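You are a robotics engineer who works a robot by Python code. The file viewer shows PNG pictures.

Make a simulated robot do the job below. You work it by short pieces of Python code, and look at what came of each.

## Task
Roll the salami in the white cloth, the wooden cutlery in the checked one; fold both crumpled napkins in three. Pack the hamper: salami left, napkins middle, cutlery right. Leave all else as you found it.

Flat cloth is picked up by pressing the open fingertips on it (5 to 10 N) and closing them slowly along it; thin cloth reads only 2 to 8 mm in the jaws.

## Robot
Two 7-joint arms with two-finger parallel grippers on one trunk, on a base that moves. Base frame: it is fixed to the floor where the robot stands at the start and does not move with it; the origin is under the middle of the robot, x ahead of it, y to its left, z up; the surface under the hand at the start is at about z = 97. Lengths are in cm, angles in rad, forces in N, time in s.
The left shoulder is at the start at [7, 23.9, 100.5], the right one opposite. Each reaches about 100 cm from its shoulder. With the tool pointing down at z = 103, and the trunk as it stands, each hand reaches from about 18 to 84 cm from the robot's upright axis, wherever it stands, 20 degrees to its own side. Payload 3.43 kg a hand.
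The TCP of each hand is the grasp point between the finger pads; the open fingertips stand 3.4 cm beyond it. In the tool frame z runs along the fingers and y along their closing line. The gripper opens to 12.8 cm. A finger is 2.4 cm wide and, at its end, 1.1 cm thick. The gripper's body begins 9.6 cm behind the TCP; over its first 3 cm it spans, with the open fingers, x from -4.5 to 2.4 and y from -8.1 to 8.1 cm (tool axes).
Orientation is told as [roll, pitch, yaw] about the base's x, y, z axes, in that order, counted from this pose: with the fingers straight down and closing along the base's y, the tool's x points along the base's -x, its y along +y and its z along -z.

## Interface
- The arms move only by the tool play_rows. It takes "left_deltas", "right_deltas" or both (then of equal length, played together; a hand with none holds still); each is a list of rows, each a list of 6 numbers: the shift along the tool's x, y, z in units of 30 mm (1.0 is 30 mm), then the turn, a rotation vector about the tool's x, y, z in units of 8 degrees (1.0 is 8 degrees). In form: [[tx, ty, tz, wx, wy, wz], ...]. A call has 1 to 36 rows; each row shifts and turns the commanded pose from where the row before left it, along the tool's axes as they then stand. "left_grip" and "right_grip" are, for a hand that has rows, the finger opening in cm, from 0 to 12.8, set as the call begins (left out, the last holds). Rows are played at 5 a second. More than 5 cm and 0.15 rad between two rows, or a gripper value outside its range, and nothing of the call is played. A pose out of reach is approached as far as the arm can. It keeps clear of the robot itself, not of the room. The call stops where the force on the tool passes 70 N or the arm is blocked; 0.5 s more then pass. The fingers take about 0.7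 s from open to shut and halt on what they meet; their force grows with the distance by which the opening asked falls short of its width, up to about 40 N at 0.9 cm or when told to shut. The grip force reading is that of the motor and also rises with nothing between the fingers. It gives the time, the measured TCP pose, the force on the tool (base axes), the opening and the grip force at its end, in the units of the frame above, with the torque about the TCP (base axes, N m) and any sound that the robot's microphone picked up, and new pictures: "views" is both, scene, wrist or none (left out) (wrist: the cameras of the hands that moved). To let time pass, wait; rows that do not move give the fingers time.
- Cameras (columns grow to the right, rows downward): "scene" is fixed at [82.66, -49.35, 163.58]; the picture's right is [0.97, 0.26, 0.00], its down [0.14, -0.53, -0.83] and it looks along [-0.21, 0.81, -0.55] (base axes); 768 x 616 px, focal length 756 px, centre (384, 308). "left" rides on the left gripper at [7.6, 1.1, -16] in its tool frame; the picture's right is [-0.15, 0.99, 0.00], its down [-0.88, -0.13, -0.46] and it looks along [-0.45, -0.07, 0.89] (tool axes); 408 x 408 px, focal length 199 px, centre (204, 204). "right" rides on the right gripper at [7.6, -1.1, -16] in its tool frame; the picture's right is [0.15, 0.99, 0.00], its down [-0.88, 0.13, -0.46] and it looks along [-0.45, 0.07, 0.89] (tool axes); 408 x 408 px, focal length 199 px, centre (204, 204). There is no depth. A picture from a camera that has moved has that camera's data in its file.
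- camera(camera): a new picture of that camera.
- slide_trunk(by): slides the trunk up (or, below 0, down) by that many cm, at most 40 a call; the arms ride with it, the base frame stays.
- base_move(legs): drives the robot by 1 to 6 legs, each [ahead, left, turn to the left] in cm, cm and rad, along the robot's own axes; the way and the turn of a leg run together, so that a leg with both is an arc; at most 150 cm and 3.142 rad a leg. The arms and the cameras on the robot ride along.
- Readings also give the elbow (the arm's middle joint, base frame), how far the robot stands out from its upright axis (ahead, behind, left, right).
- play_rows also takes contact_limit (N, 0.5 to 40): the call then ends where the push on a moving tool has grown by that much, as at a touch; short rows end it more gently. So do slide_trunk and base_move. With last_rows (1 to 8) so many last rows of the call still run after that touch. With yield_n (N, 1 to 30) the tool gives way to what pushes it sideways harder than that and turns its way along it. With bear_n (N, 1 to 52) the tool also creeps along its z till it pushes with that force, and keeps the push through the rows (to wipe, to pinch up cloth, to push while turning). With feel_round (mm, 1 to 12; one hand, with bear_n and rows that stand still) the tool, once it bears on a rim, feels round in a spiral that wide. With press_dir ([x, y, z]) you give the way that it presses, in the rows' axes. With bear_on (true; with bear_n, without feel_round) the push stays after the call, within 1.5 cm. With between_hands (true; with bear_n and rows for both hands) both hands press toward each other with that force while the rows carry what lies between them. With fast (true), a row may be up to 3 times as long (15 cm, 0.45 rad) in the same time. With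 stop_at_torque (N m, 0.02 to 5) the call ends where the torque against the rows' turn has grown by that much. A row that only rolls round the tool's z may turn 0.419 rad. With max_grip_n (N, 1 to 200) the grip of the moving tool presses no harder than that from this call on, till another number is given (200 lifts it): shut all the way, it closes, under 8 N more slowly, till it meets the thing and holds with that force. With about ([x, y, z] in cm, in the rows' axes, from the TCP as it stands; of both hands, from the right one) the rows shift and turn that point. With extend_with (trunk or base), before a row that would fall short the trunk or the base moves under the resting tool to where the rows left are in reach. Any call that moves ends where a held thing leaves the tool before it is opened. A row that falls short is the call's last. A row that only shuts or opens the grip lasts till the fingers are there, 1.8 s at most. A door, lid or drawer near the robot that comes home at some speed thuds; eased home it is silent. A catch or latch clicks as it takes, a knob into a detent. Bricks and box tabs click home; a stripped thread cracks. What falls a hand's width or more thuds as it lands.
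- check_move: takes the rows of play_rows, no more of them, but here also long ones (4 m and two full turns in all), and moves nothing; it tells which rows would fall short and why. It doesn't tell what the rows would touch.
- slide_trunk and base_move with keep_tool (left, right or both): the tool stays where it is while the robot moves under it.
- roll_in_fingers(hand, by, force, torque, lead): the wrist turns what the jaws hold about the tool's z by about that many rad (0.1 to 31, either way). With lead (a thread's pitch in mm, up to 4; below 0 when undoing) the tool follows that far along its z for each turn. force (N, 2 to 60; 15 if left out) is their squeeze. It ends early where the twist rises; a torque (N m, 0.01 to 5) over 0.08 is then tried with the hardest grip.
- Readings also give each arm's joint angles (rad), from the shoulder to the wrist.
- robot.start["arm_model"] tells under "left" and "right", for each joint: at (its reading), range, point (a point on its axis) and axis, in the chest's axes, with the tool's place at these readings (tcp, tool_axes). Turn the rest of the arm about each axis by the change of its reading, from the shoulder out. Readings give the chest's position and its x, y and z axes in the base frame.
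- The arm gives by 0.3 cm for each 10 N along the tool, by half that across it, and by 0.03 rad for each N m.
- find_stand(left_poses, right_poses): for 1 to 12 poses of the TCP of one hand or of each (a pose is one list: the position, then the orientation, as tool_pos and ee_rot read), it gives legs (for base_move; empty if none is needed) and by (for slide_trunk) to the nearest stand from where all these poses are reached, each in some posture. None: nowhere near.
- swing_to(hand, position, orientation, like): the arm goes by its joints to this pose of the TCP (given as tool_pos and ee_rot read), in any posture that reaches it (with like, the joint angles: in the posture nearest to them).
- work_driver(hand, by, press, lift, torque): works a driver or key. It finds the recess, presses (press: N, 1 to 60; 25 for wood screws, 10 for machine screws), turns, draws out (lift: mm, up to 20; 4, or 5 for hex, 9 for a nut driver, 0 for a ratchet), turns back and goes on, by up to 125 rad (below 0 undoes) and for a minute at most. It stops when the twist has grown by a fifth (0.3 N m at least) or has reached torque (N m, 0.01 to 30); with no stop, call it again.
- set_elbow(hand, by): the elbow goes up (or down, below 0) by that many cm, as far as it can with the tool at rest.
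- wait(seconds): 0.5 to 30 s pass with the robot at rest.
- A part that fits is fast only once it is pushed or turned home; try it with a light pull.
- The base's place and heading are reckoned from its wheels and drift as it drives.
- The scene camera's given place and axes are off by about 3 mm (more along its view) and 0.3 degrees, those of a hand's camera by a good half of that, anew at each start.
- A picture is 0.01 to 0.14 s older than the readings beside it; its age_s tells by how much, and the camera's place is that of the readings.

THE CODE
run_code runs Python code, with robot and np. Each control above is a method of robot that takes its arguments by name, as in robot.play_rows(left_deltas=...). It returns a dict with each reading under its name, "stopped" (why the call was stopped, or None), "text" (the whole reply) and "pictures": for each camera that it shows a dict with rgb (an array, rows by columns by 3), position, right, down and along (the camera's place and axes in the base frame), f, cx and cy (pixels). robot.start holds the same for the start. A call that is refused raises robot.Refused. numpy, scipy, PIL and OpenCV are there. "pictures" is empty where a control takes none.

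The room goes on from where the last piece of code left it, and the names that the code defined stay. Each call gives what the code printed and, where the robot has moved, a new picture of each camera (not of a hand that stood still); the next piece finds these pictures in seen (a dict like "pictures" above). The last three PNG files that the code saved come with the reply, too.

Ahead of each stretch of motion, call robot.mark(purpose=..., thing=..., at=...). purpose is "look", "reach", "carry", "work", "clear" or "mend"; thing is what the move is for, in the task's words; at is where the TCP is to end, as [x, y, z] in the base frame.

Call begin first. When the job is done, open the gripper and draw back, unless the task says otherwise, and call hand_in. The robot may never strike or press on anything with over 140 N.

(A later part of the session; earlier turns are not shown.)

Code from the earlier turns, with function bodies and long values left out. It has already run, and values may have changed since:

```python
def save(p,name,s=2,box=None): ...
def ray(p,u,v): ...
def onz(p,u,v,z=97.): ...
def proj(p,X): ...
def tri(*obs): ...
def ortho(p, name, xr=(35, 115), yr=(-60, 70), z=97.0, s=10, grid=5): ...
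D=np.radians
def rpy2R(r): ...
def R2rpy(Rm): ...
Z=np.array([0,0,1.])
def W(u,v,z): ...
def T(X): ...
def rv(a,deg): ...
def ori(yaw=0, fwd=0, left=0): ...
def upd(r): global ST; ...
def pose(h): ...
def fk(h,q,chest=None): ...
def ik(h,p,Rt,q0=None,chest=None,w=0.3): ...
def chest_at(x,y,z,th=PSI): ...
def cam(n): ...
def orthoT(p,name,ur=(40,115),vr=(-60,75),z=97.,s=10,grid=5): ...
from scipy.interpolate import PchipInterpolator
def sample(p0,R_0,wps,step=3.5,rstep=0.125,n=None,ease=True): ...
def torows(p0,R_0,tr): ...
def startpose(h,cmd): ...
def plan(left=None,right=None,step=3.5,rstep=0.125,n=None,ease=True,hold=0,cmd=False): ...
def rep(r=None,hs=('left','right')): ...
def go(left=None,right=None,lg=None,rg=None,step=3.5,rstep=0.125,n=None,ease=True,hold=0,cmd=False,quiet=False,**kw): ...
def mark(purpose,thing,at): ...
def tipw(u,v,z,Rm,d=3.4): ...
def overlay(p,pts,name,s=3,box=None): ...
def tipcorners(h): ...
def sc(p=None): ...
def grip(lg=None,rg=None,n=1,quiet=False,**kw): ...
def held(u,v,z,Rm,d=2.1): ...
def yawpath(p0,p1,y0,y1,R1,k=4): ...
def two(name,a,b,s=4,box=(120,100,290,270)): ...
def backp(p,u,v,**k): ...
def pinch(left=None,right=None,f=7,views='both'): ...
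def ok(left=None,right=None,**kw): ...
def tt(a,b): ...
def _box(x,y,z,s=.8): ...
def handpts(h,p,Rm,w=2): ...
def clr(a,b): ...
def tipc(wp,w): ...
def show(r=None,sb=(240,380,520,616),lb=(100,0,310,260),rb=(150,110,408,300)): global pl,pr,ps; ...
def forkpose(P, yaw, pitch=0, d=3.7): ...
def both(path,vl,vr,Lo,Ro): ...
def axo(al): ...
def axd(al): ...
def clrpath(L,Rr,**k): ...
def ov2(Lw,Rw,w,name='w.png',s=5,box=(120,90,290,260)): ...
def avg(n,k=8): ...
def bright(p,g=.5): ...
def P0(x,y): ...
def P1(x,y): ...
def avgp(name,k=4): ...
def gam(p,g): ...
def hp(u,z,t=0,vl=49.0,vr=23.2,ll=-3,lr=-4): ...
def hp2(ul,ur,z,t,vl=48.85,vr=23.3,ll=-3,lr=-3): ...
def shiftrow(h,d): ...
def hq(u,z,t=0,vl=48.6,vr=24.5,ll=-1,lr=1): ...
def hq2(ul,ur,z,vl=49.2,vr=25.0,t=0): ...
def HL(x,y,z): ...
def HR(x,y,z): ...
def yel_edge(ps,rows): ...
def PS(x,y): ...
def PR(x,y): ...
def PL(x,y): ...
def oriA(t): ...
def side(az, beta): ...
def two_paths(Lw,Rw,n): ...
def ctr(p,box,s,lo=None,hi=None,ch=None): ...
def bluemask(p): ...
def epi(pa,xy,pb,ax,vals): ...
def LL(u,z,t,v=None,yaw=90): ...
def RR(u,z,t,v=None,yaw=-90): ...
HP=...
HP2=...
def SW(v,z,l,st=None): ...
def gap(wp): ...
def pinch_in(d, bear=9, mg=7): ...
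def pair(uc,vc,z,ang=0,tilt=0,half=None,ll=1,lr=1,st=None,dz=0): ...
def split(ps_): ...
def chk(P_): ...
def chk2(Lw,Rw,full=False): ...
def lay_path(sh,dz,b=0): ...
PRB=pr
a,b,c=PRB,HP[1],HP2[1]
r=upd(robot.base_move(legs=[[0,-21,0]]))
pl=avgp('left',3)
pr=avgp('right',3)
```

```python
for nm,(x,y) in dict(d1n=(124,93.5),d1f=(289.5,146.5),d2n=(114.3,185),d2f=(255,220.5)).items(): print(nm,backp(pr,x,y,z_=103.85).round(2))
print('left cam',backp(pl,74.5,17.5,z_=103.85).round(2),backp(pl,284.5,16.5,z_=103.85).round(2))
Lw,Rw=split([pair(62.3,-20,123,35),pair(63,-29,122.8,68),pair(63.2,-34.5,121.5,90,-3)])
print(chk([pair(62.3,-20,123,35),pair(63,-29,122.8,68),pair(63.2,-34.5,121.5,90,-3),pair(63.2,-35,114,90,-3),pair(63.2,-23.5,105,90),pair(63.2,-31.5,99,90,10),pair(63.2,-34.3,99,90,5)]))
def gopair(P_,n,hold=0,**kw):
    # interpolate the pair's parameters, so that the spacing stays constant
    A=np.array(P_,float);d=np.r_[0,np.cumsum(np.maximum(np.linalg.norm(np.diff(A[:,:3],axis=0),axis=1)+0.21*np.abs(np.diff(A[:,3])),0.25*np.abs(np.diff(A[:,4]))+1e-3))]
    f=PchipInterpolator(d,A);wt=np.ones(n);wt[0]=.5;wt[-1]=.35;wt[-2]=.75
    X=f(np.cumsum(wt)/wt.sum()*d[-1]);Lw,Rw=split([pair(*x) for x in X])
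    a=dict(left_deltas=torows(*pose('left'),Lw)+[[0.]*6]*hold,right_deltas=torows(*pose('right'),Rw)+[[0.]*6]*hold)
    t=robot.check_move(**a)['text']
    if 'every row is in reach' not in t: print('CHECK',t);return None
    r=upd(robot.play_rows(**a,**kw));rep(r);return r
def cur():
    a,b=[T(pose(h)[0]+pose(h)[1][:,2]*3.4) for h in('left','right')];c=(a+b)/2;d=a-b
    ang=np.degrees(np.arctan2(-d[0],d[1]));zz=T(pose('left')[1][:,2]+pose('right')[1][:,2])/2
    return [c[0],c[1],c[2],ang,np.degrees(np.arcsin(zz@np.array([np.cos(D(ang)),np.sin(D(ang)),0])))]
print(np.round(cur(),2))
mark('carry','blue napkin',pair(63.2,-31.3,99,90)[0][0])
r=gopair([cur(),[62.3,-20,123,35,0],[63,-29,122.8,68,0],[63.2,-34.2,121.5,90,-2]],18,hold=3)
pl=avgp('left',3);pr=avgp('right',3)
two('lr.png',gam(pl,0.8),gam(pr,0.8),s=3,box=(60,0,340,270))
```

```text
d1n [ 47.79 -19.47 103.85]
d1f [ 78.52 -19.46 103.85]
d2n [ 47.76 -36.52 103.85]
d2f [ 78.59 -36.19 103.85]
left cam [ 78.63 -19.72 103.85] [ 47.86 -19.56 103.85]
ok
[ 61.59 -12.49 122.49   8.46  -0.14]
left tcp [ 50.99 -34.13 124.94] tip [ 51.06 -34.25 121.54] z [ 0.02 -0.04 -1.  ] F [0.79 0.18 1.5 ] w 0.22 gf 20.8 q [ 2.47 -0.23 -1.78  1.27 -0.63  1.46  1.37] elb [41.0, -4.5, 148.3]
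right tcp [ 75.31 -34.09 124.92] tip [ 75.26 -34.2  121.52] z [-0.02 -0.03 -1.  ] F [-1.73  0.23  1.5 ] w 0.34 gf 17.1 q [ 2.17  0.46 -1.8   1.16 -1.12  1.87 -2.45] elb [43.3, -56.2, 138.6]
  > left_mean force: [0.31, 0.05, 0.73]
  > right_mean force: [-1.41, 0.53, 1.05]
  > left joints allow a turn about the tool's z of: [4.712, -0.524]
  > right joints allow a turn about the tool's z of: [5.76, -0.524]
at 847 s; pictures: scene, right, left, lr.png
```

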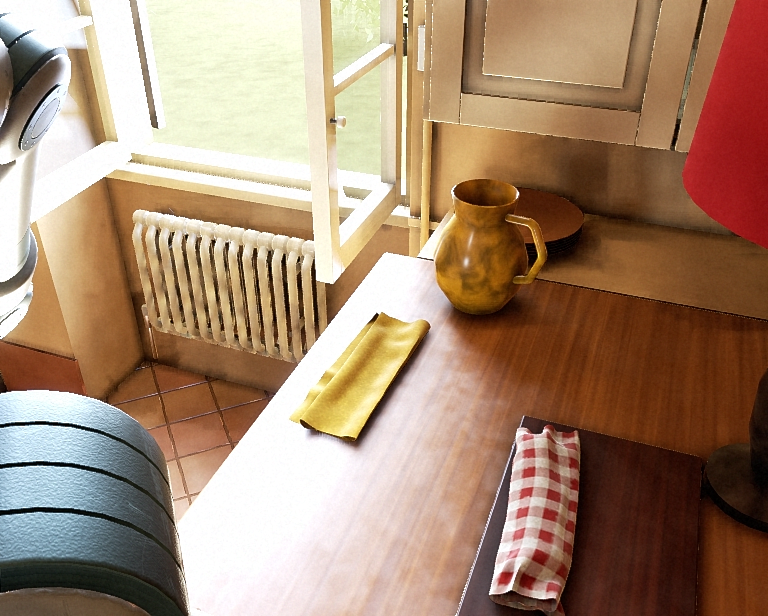

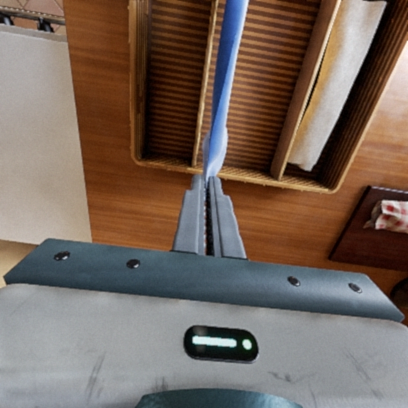

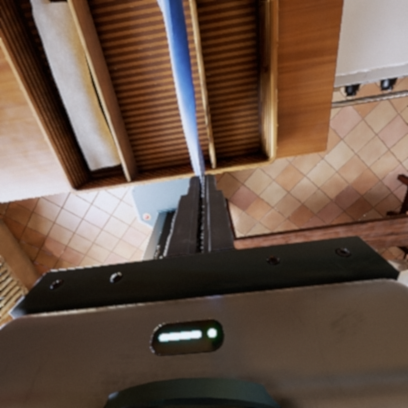

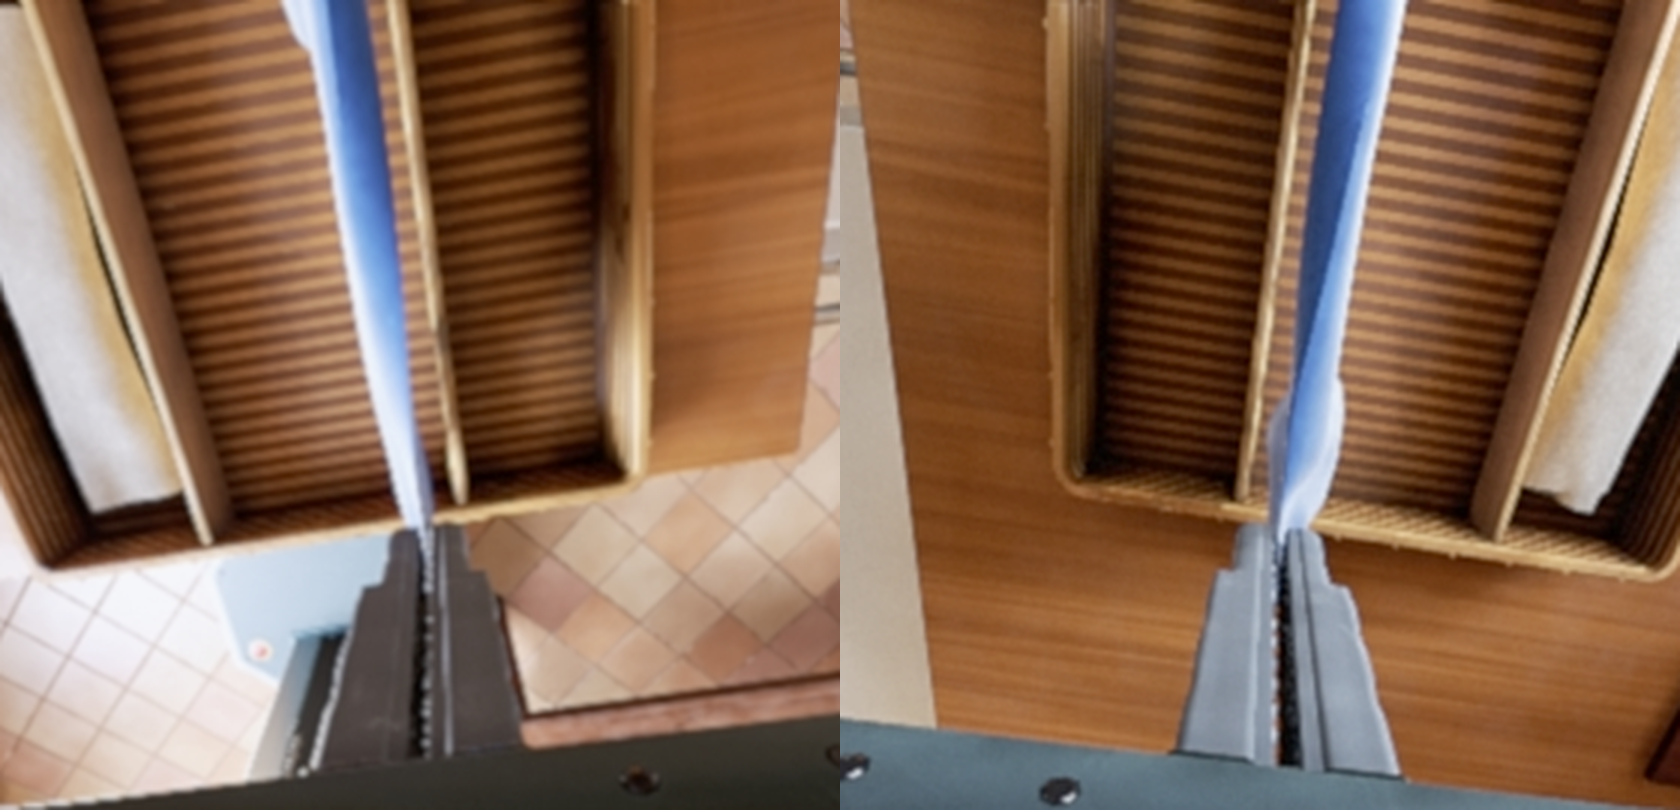

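```python
r=gopair([cur(),[63.2,-34.3,115.2,90,-2],[63.2,-32.4,113.1,90,0],[63.2,-28.3,110.2,90,1],[63.2,-24.8,107.5,90,2],[63.2,-23.2,105.4,90,2]],15,hold=1)
pl=avgp('left',3);pr=avgp('right',3)
orthoT(gam(pl,0.7),'ol.png',(45,69),(-40,-16),97.8,36,2)
orthoT(gam(pr,0.7),'or.png',(57,81),(-40,-16),97.8,36,2)
two('lr.png',gam(pl,0.7),gam(pr,0.7),s=3,box=(60,0,340,270))
```

```text
left tcp [ 50.95 -23.32 108.75] tip [ 50.99 -23.2  105.35] z [ 0.01  0.03 -1.  ] F [ 0.88 -0.72  0.3 ] w 0.22 gf 21.3 q [ 2.38 -0.08 -1.97  1.81 -0.79  1.1   1.49] elb [45.7, 1.8, 146.7]
right tcp [ 75.31 -23.37 108.72] tip [ 75.24 -23.26 105.32] z [-0.02  0.03 -1.  ] F [-2.21 -0.02  0.7 ] w 0.34 gf 16.6 q [ 1.98  0.41 -1.82  1.4  -1.16  1.54 -2.19] elb [47.8, -54.5, 132.0]
  > left joints allow a turn about the tool's z of: [4.887, -1.745]
  > right joints allow a turn about the tool's z of: [5.585, -0.873]
at 851 s; pictures: scene, right, left, ol.png, or.png, lr.png
```

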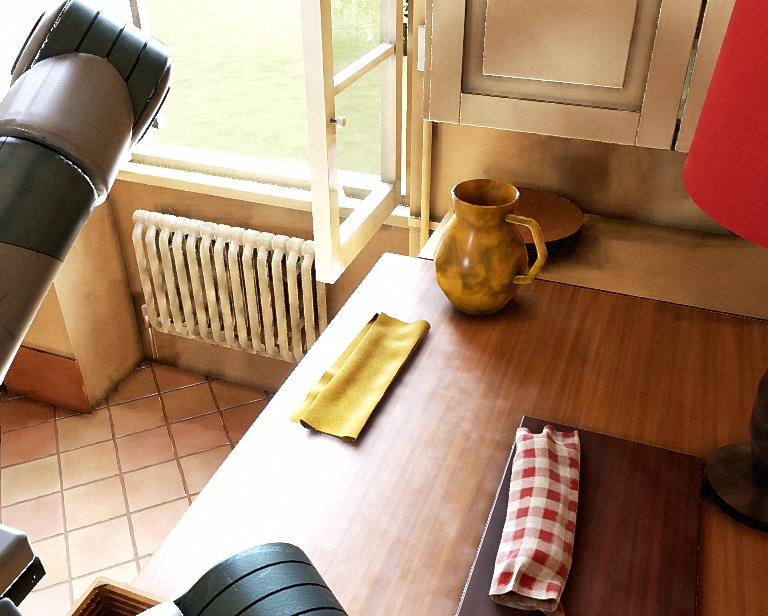

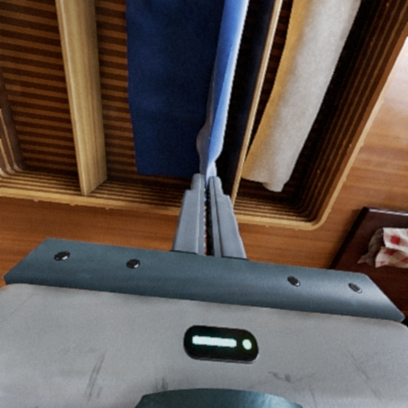

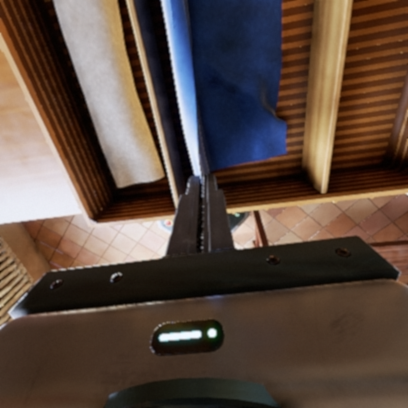

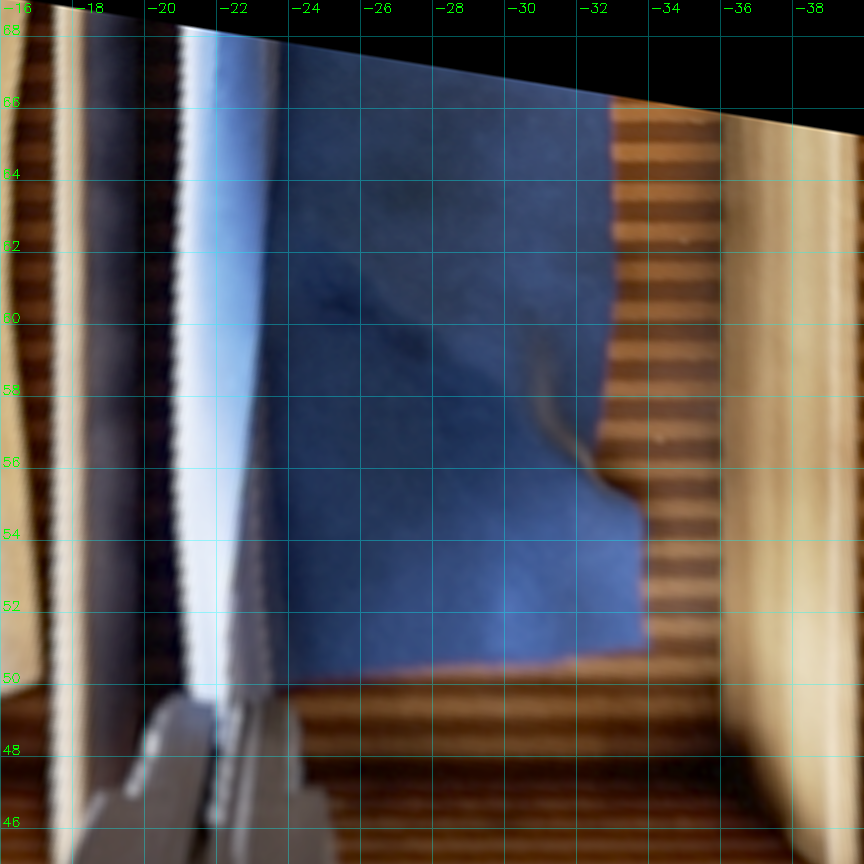

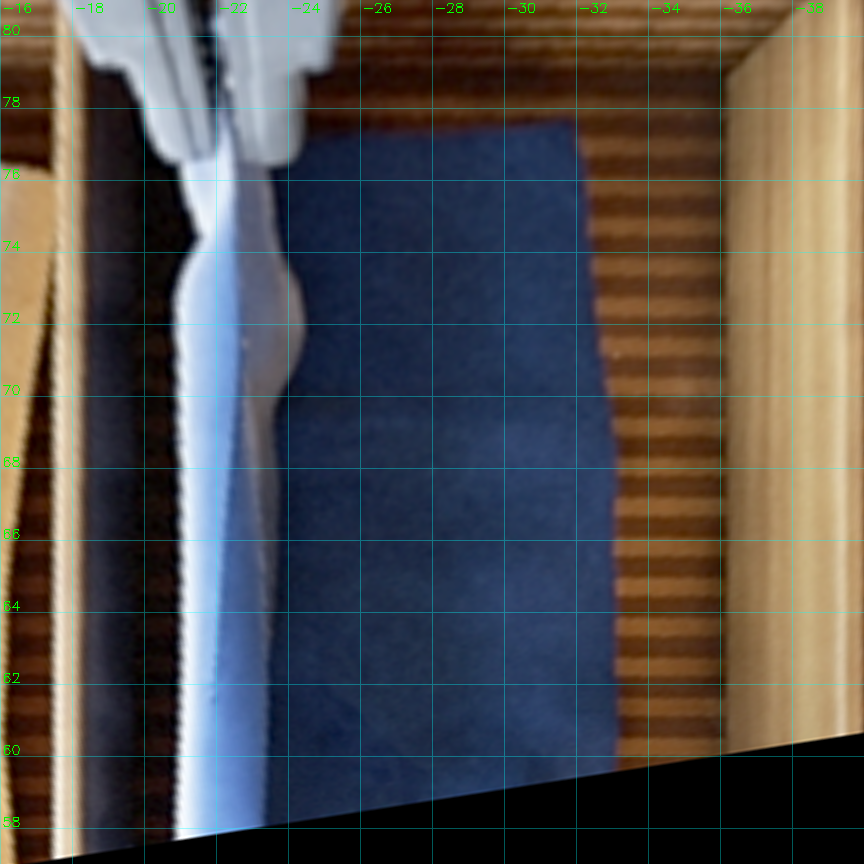

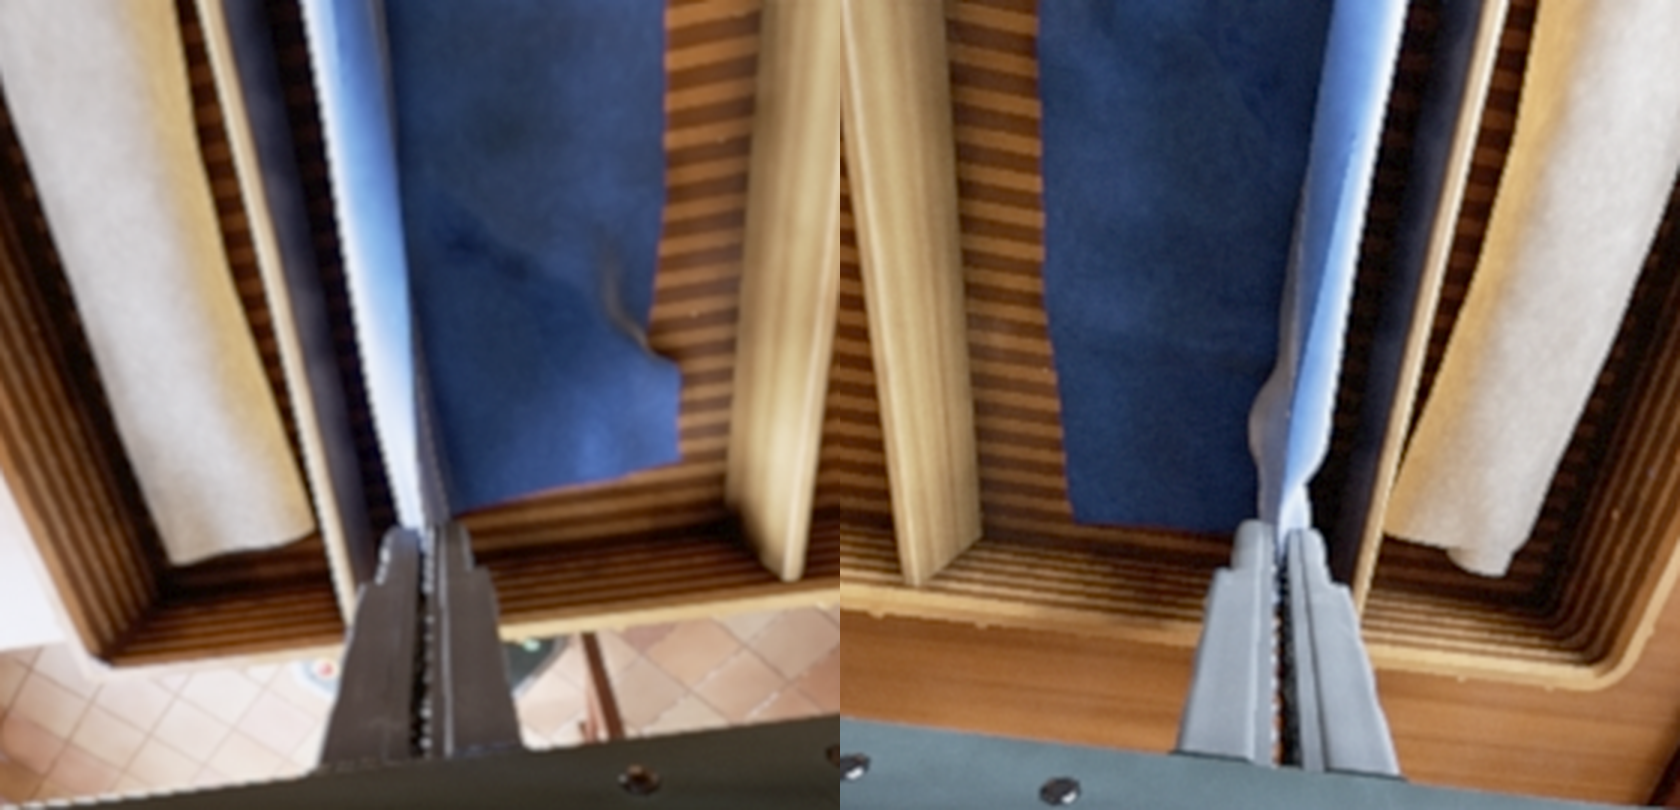

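```python
mark('carry','blue napkin',pair(63.2,-31.5,98.9,92,12)[0][0])
r=gopair([cur(),[63.2,-24.3,103.9,90.5,5],[63.3,-27.4,102.9,91.2,8],[63.4,-29.9,100.9,92,11],[63.4,-31.4,98.95,92,12]],9,hold=1)
pl=avgp('left',3);pr=avgp('right',3)
orthoT(gam(pl,0.7),'ol.png',(45,69),(-40,-16),98,36,2)
orthoT(gam(pr,0.7),'or.png',(57,81),(-40,-16),98,36,2)
```

```text
left tcp [ 51.35 -32.47 102.27] tip [ 51.38 -31.77  98.94] z [ 0.01  0.2  -0.98] F [-0.08 -0.21  1.  ] w 0.22 gf 21.4 q [ 1.97 -0.32 -1.73  1.47 -1.14  1.55  1.74] elb [51.3, -9.0, 131.9]
right tcp [ 75.61 -31.67 102.29] tip [ 75.52 -30.95  98.97] z [-0.03  0.21 -0.98] F [-1.22  0.18  1.6 ] w 0.34 gf 17.2 q [ 1.86  0.65 -1.81  1.49 -1.18  1.4  -2.38] elb [44.1, -63.4, 126.3]
  > left joints allow a turn about the tool's z of: [4.712, -1.222]
  > right joints allow a turn about the tool's z of: [5.76, -0.524]
at 855 s; pictures: scene, right, left, ol.png, or.png
```

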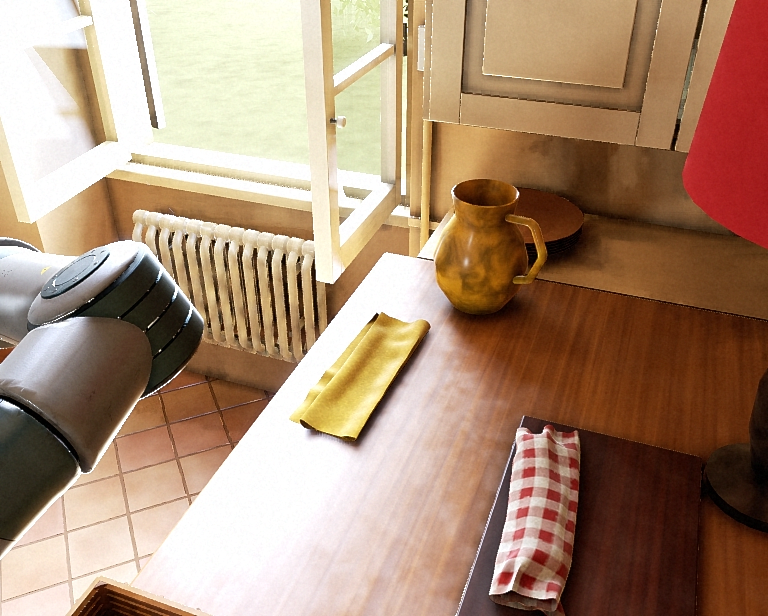

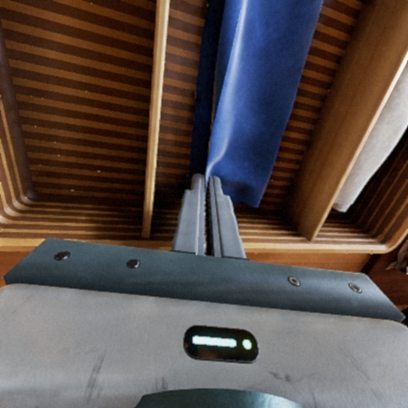

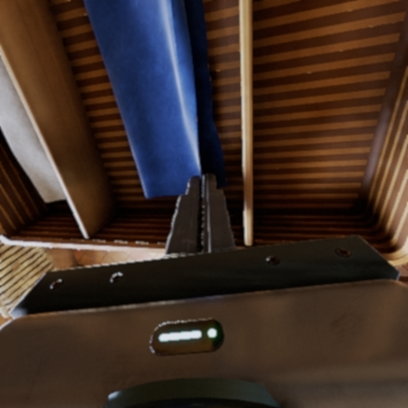

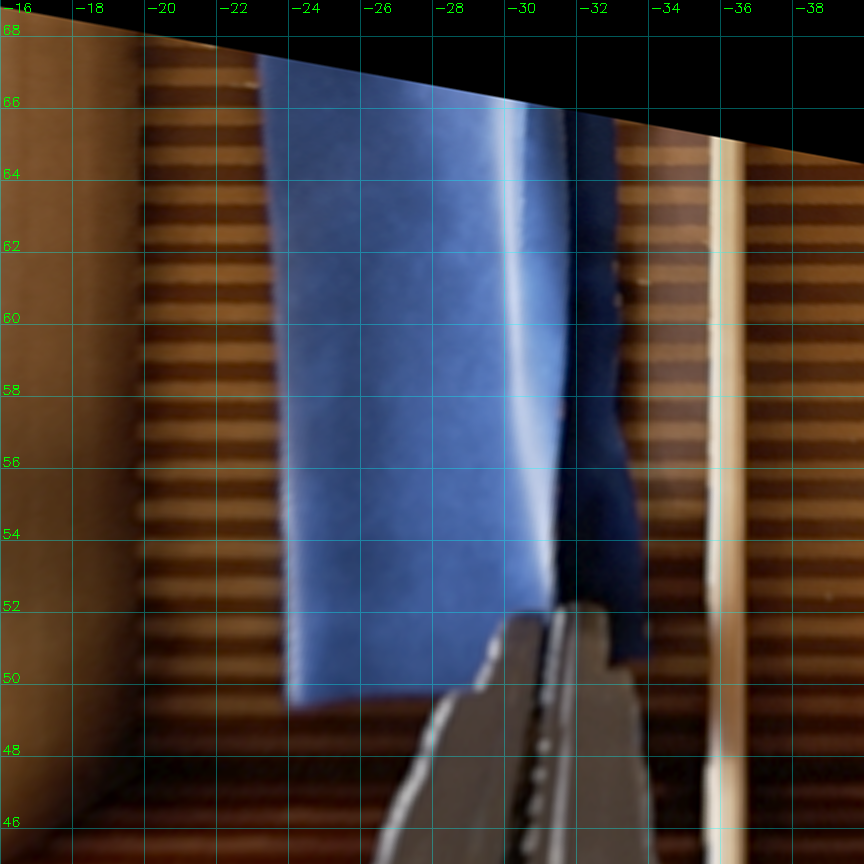

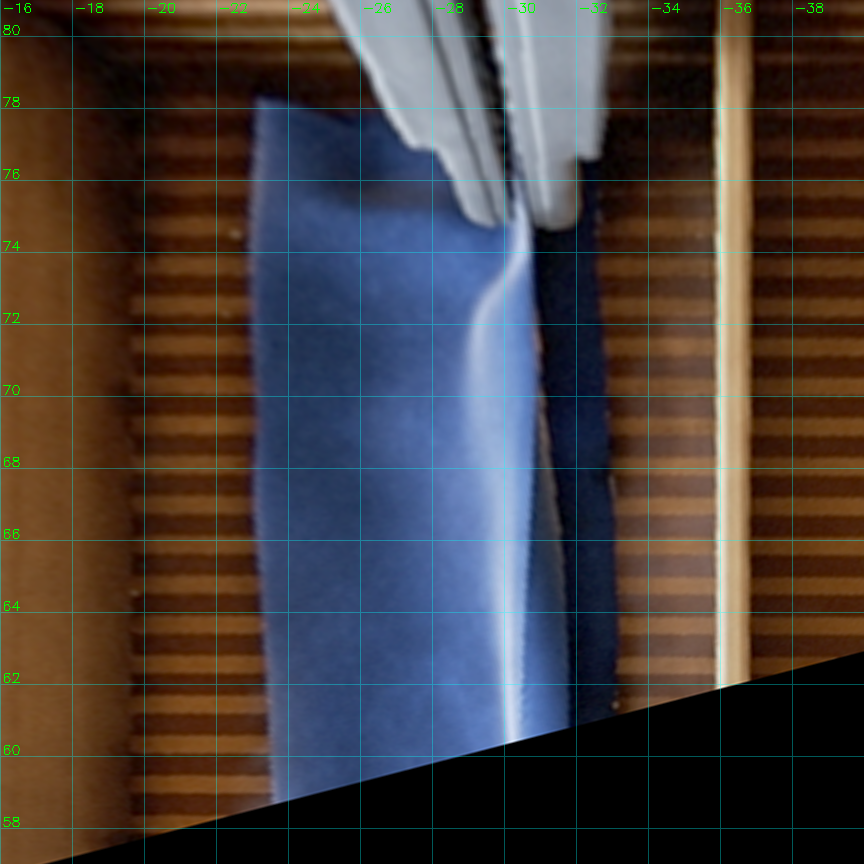

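```python
r=gopair([cur(),[63.4,-31.7,98.85,91.5,10],[63.4,-32.0,98.8,91,8]],4)
mark('clear','blue napkin',pair(63.4,-31,108,90,0)[0][0])
grip(1.3,1.3,n=2,quiet=True)
r=gopair([cur(),[63.4,-32.7,98.7,91,0],[63.4,-33.3,98.8,91,-7],[63.4,-32.8,102,90.5,-5],[63.3,-30.5,108,90,-2]],10,contact_limit=10)
pl=avgp('left',3);pr=avgp('right',3)
orthoT(gam(pl,0.7),'ol.png',(45,69),(-40,-16),98.2,36,2)
orthoT(gam(pr,0.7),'or.png',(57,81),(-40,-16),98.2,36,2)
two('lr.png',gam(pl,0.7),gam(pr,0.7),s=3,box=(60,0,340,270))
```

```text
left tcp [ 51.27 -32.75 102.15] tip [ 51.33 -32.24  98.79] z [ 0.02  0.15 -0.99] F [ 0.07  0.31 -0.3 ] w 0.22 gf 20.4 q [ 1.97 -0.29 -1.71  1.51 -1.16  1.5   1.75] elb [51.8, -8.0, 131.9]
right tcp [ 75.53 -32.29 102.23] tip [ 75.47 -31.82  98.86] z [-0.02  0.14 -0.99] F [-1.87  0.62  0.9 ] w 0.34 gf 17.0 q [ 1.88  0.64 -1.83  1.5  -1.22  1.42 -2.34] elb [44.4, -62.8, 127.0]
  > left joints allow a turn about the tool's z of: [4.712, -1.396]
  > right joints allow a turn about the tool's z of: [5.585, -0.698]
left tcp [ 51.2  -30.4  111.35] tip [ 51.27 -30.52 107.95] z [ 0.02 -0.03 -1.  ] F [ 0.2  -0.99 -0.1 ] w 1.31 gf 0.1 q [ 2.05 -0.12 -1.56  1.63 -1.12  1.46  1.73] elb [52.7, -0.9, 136.3]
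right tcp [ 75.5  -30.37 111.35] tip [ 75.43 -30.48 107.95] z [-0.02 -0.03 -1.  ] F [-0.63  0.24  0.4 ] w 1.34 gf 0.1 q [ 2.02  0.5  -1.83  1.4  -1.19  1.64 -2.28] elb [45.6, -57.8, 132.9]
  > left joints allow a turn about the tool's z of: [4.712, -1.745]
  > right joints allow a turn about the tool's z of: [5.585, -0.698]
at 862 s; pictures: scene, right, left, ol.png, or.png, lr.png
```

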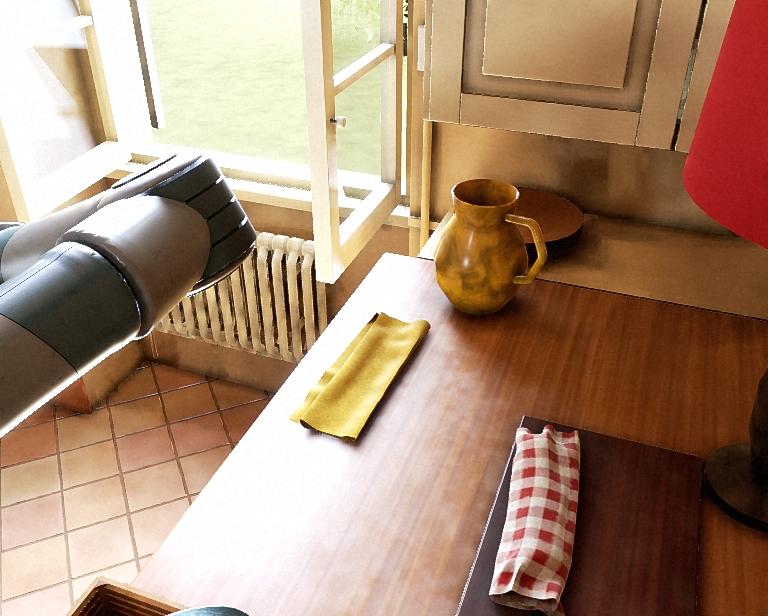

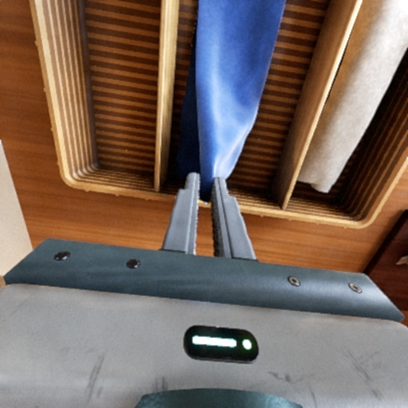

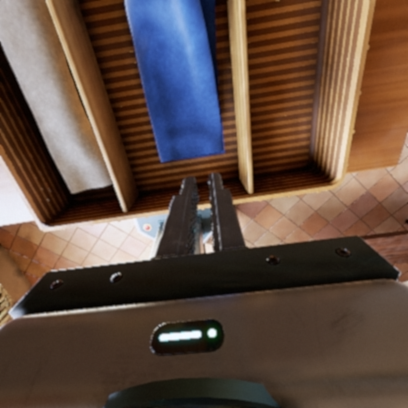

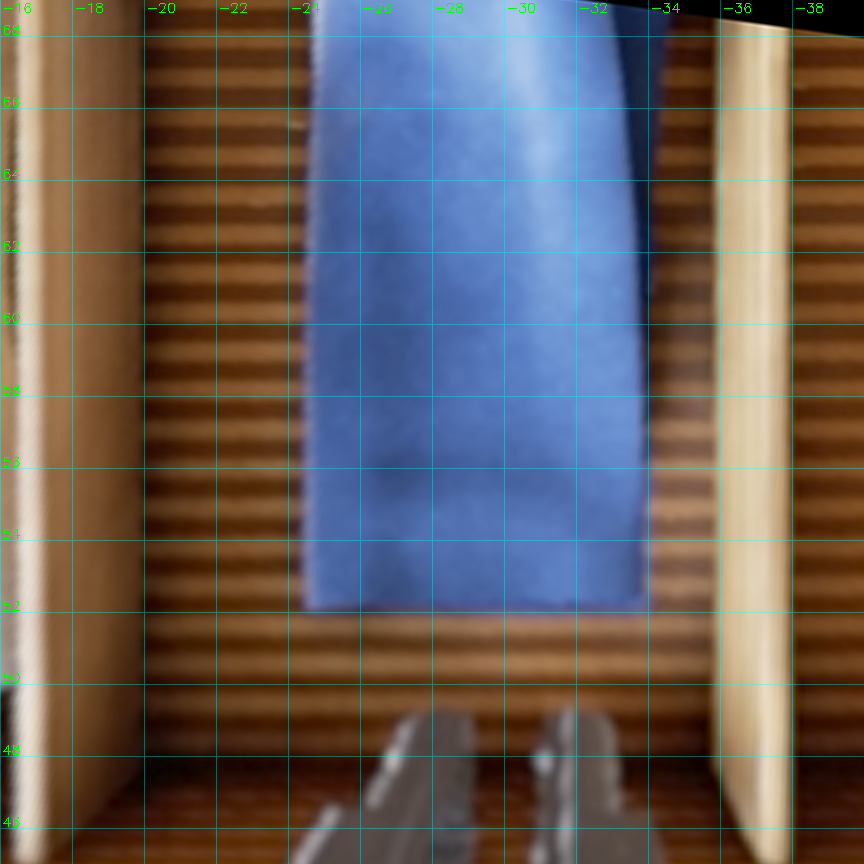

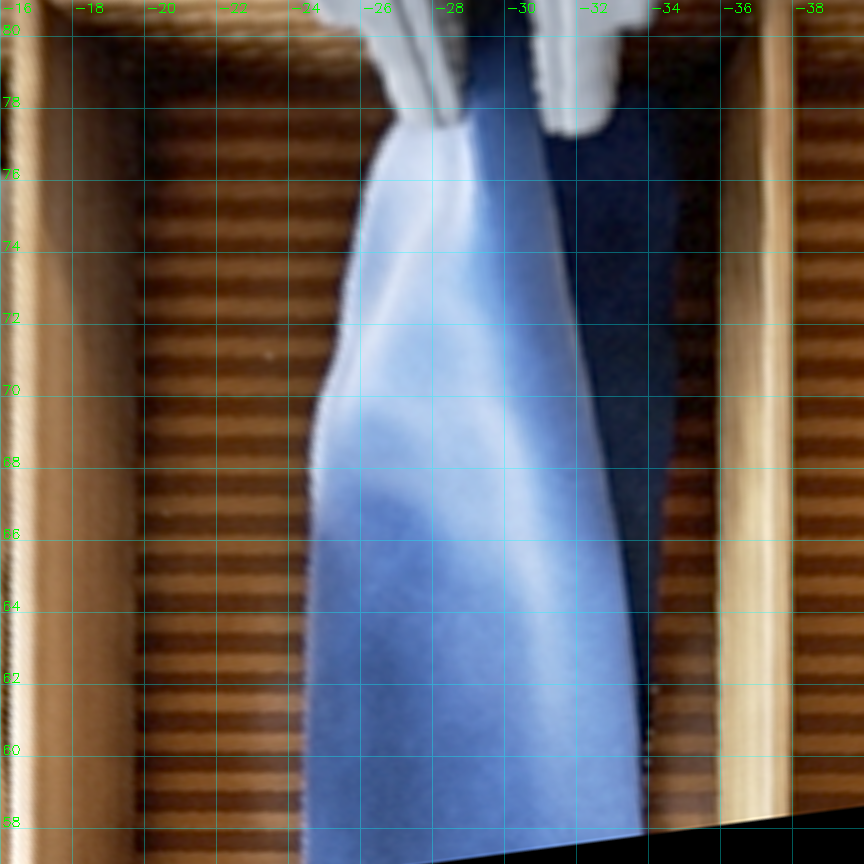

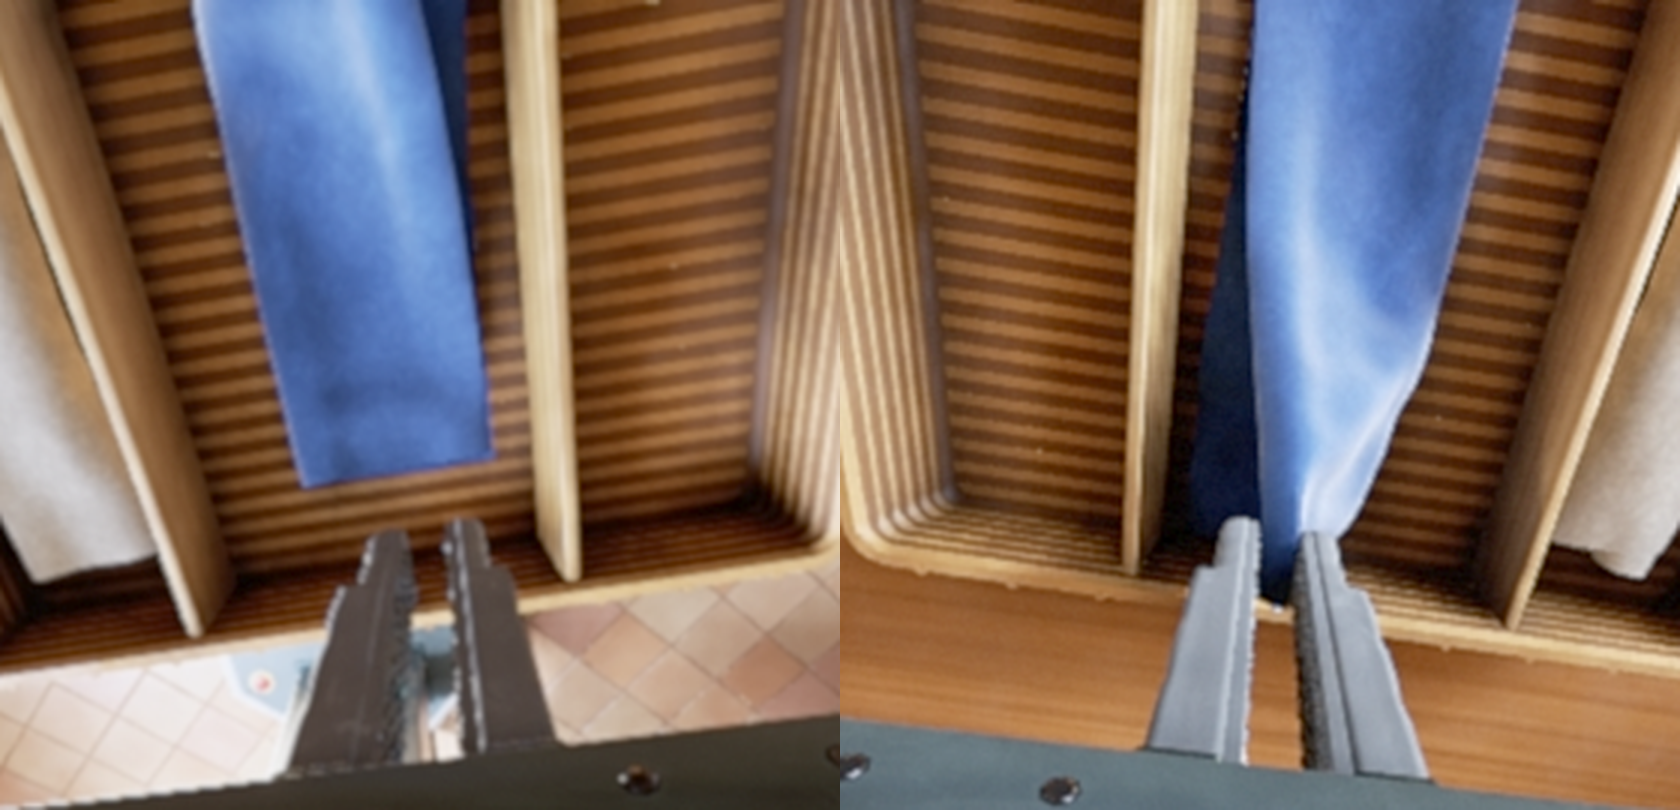

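```python
RL=rv(Z,90)@ori(90);RRo=rv(Z,90)@ori(-90)
mark('mend','blue napkin',tipw(75.4,-31.6,98.8,RRo)[0])
Lw=[tipw(53.2,-29,102,rv(Z,90)@ori(90,0,-1)),tipw(53.9,-29,98.1,rv(Z,90)@ori(90,0,-2))+(2.,)]
Rw=[tipw(76.3,-31,104.8,rv(Z,90)@ori(-90,2,3))]
print(clr(Lw[-1],Rw[-1]))
if ok(Lw,Rw):
    go(Lw,Rw,lg=2.5,quiet=True)
    grip(lg=2.5,n=4,bear_n=3)
pl=avgp('left',3);pr=avgp('right',3)
two('lr.png',gam(pl,0.7),gam(pr,0.7),s=3,box=(60,0,340,270))
```

```text
3.255149399224912
left tcp [ 53.77 -29.   101.48] tip [ 53.88 -29.    98.08] z [ 0.03  0.   -1.  ] F [0.7  0.07 3.5 ] w 2.51 gf 0.1 q [ 1.93 -0.12 -1.71  1.68 -1.26  1.37  1.74] elb [55.0, -1.11, 131.2]
  > left_mean force: [0.27, -0.46, 1.78]
  > right_mean force: [-1.22, 0.23, 1.33]
  > left joints allow a turn about the tool's z of: [4.712, -1.571]
at 865 s; pictures: scene, right, left, lr.png
```

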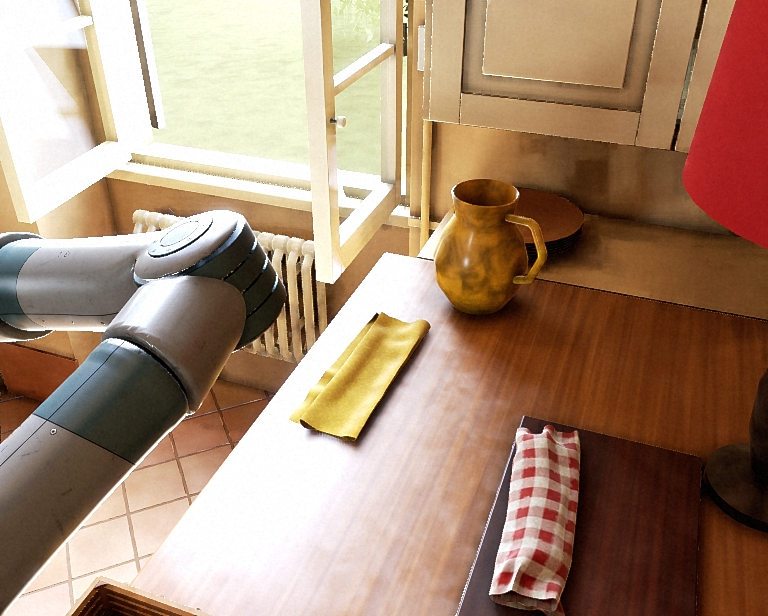

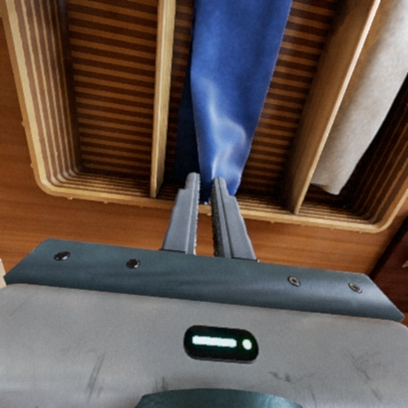

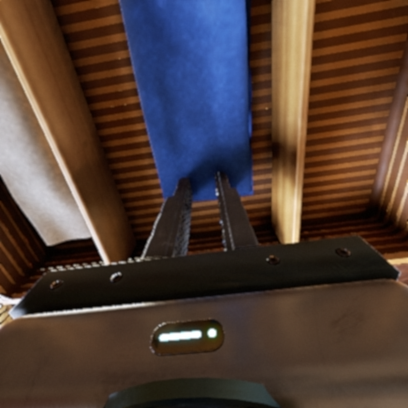

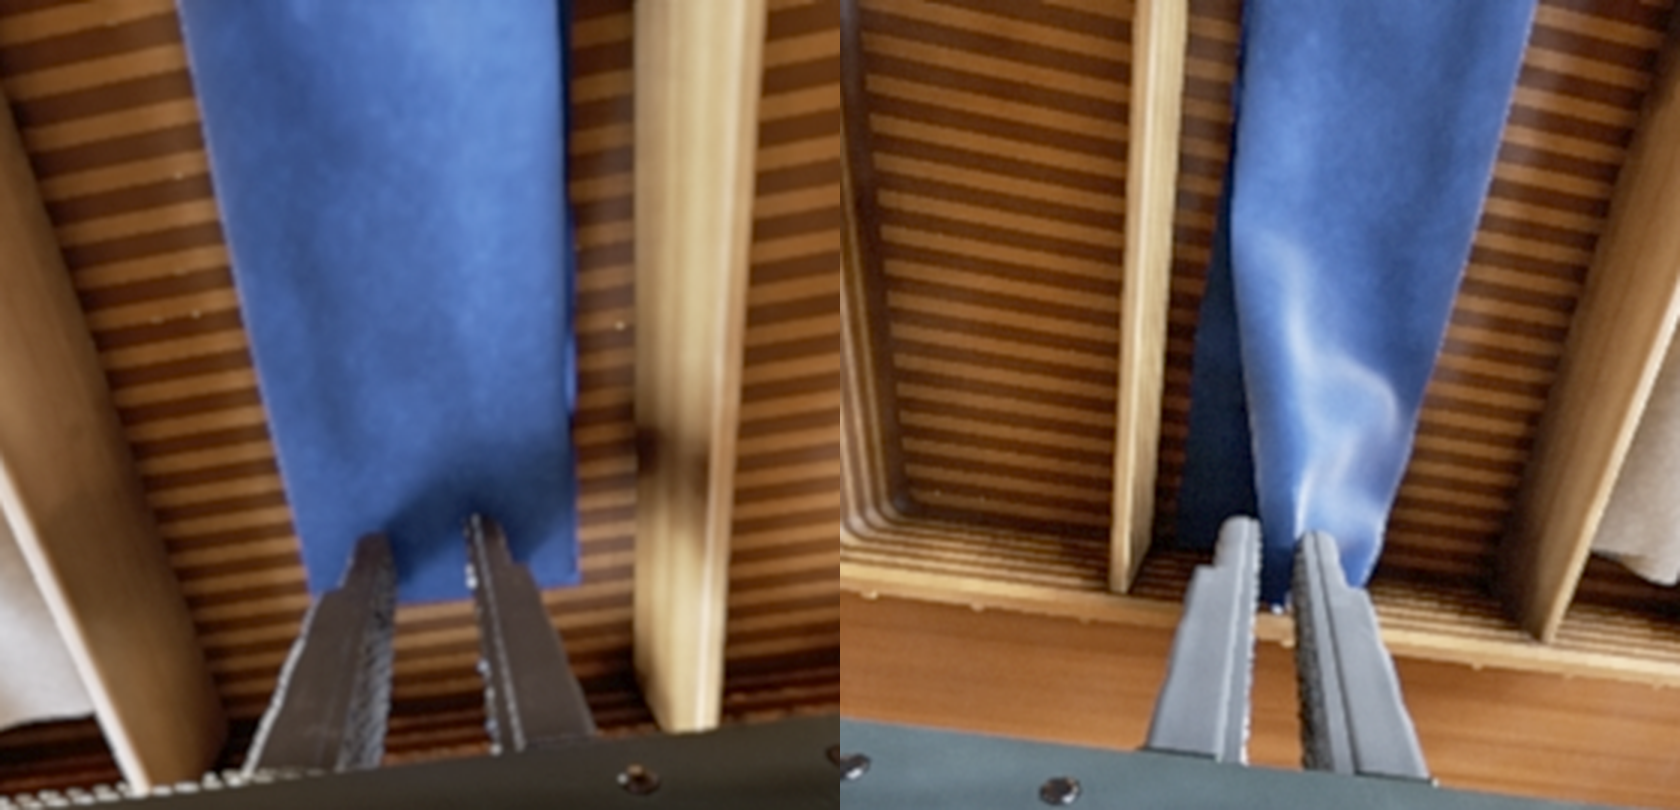

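```python
Lw=[tipw(52.6,-29,98.06,rv(Z,90)@ori(90,0,-2)),tipw(51.7,-29,98.06,rv(Z,90)@ori(90,0,-2))]
Rw=[tipw(76.1,-31.9,101.5,rv(Z,90)@ori(-90,0,2)),tipw(75.4,-32.4,98.9,rv(Z,90)@ori(-90,-2,1))]
print(clr(Lw[-1],Rw[-1]))
go(Lw,Rw,n=7,quiet=True)
grip(rg=2.8,n=3)
p0=avgp('right',2)
go(right=[tipw(75.4,-32.3,102.5,rv(Z,90)@ori(-90,-2,1))],n=4,contact_limit=8)
pl=avgp('left',3);pr=avgp('right',3)
two('lr.png',gam(p0,0.7),gam(pr,0.7),s=3,box=(60,0,340,270))
save(gam(pl,0.7),'l.png',3,box=(60,0,340,270))
```

```text
3.664201922970089
right tcp [ 75.44 -32.31 102.32] tip [ 75.38 -32.42  98.92] z [-0.02 -0.03 -1.  ] F [-0.29 -0.13  1.3 ] w 2.83 gf 0.2 q [ 1.92  0.56 -1.9   1.5  -1.27  1.5  -2.26] elb [45.8, -60.1, 128.9]
  > left_mean force: [1.03, -0.68, 5.36]
  > right_mean force: [-0.25, 0.07, 1.32]
  > right joints allow a turn about the tool's z of: [5.411, -0.698]
rows 4 t 873.8
right tcp [ 75.44 -32.19 105.83] tip [ 75.38 -32.32 102.43] z [-0.02 -0.04 -1.  ] F [-0.56  0.55  0.9 ] w 2.83 gf 0.1 q [ 1.96  0.55 -1.87  1.47 -1.25  1.56 -2.27] elb [45.5, -59.7, 130.5]
  > right joints allow a turn about the tool's z of: [5.411, -0.698]
at 874 s; pictures: scene, right, left, lr.png, l.png
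```

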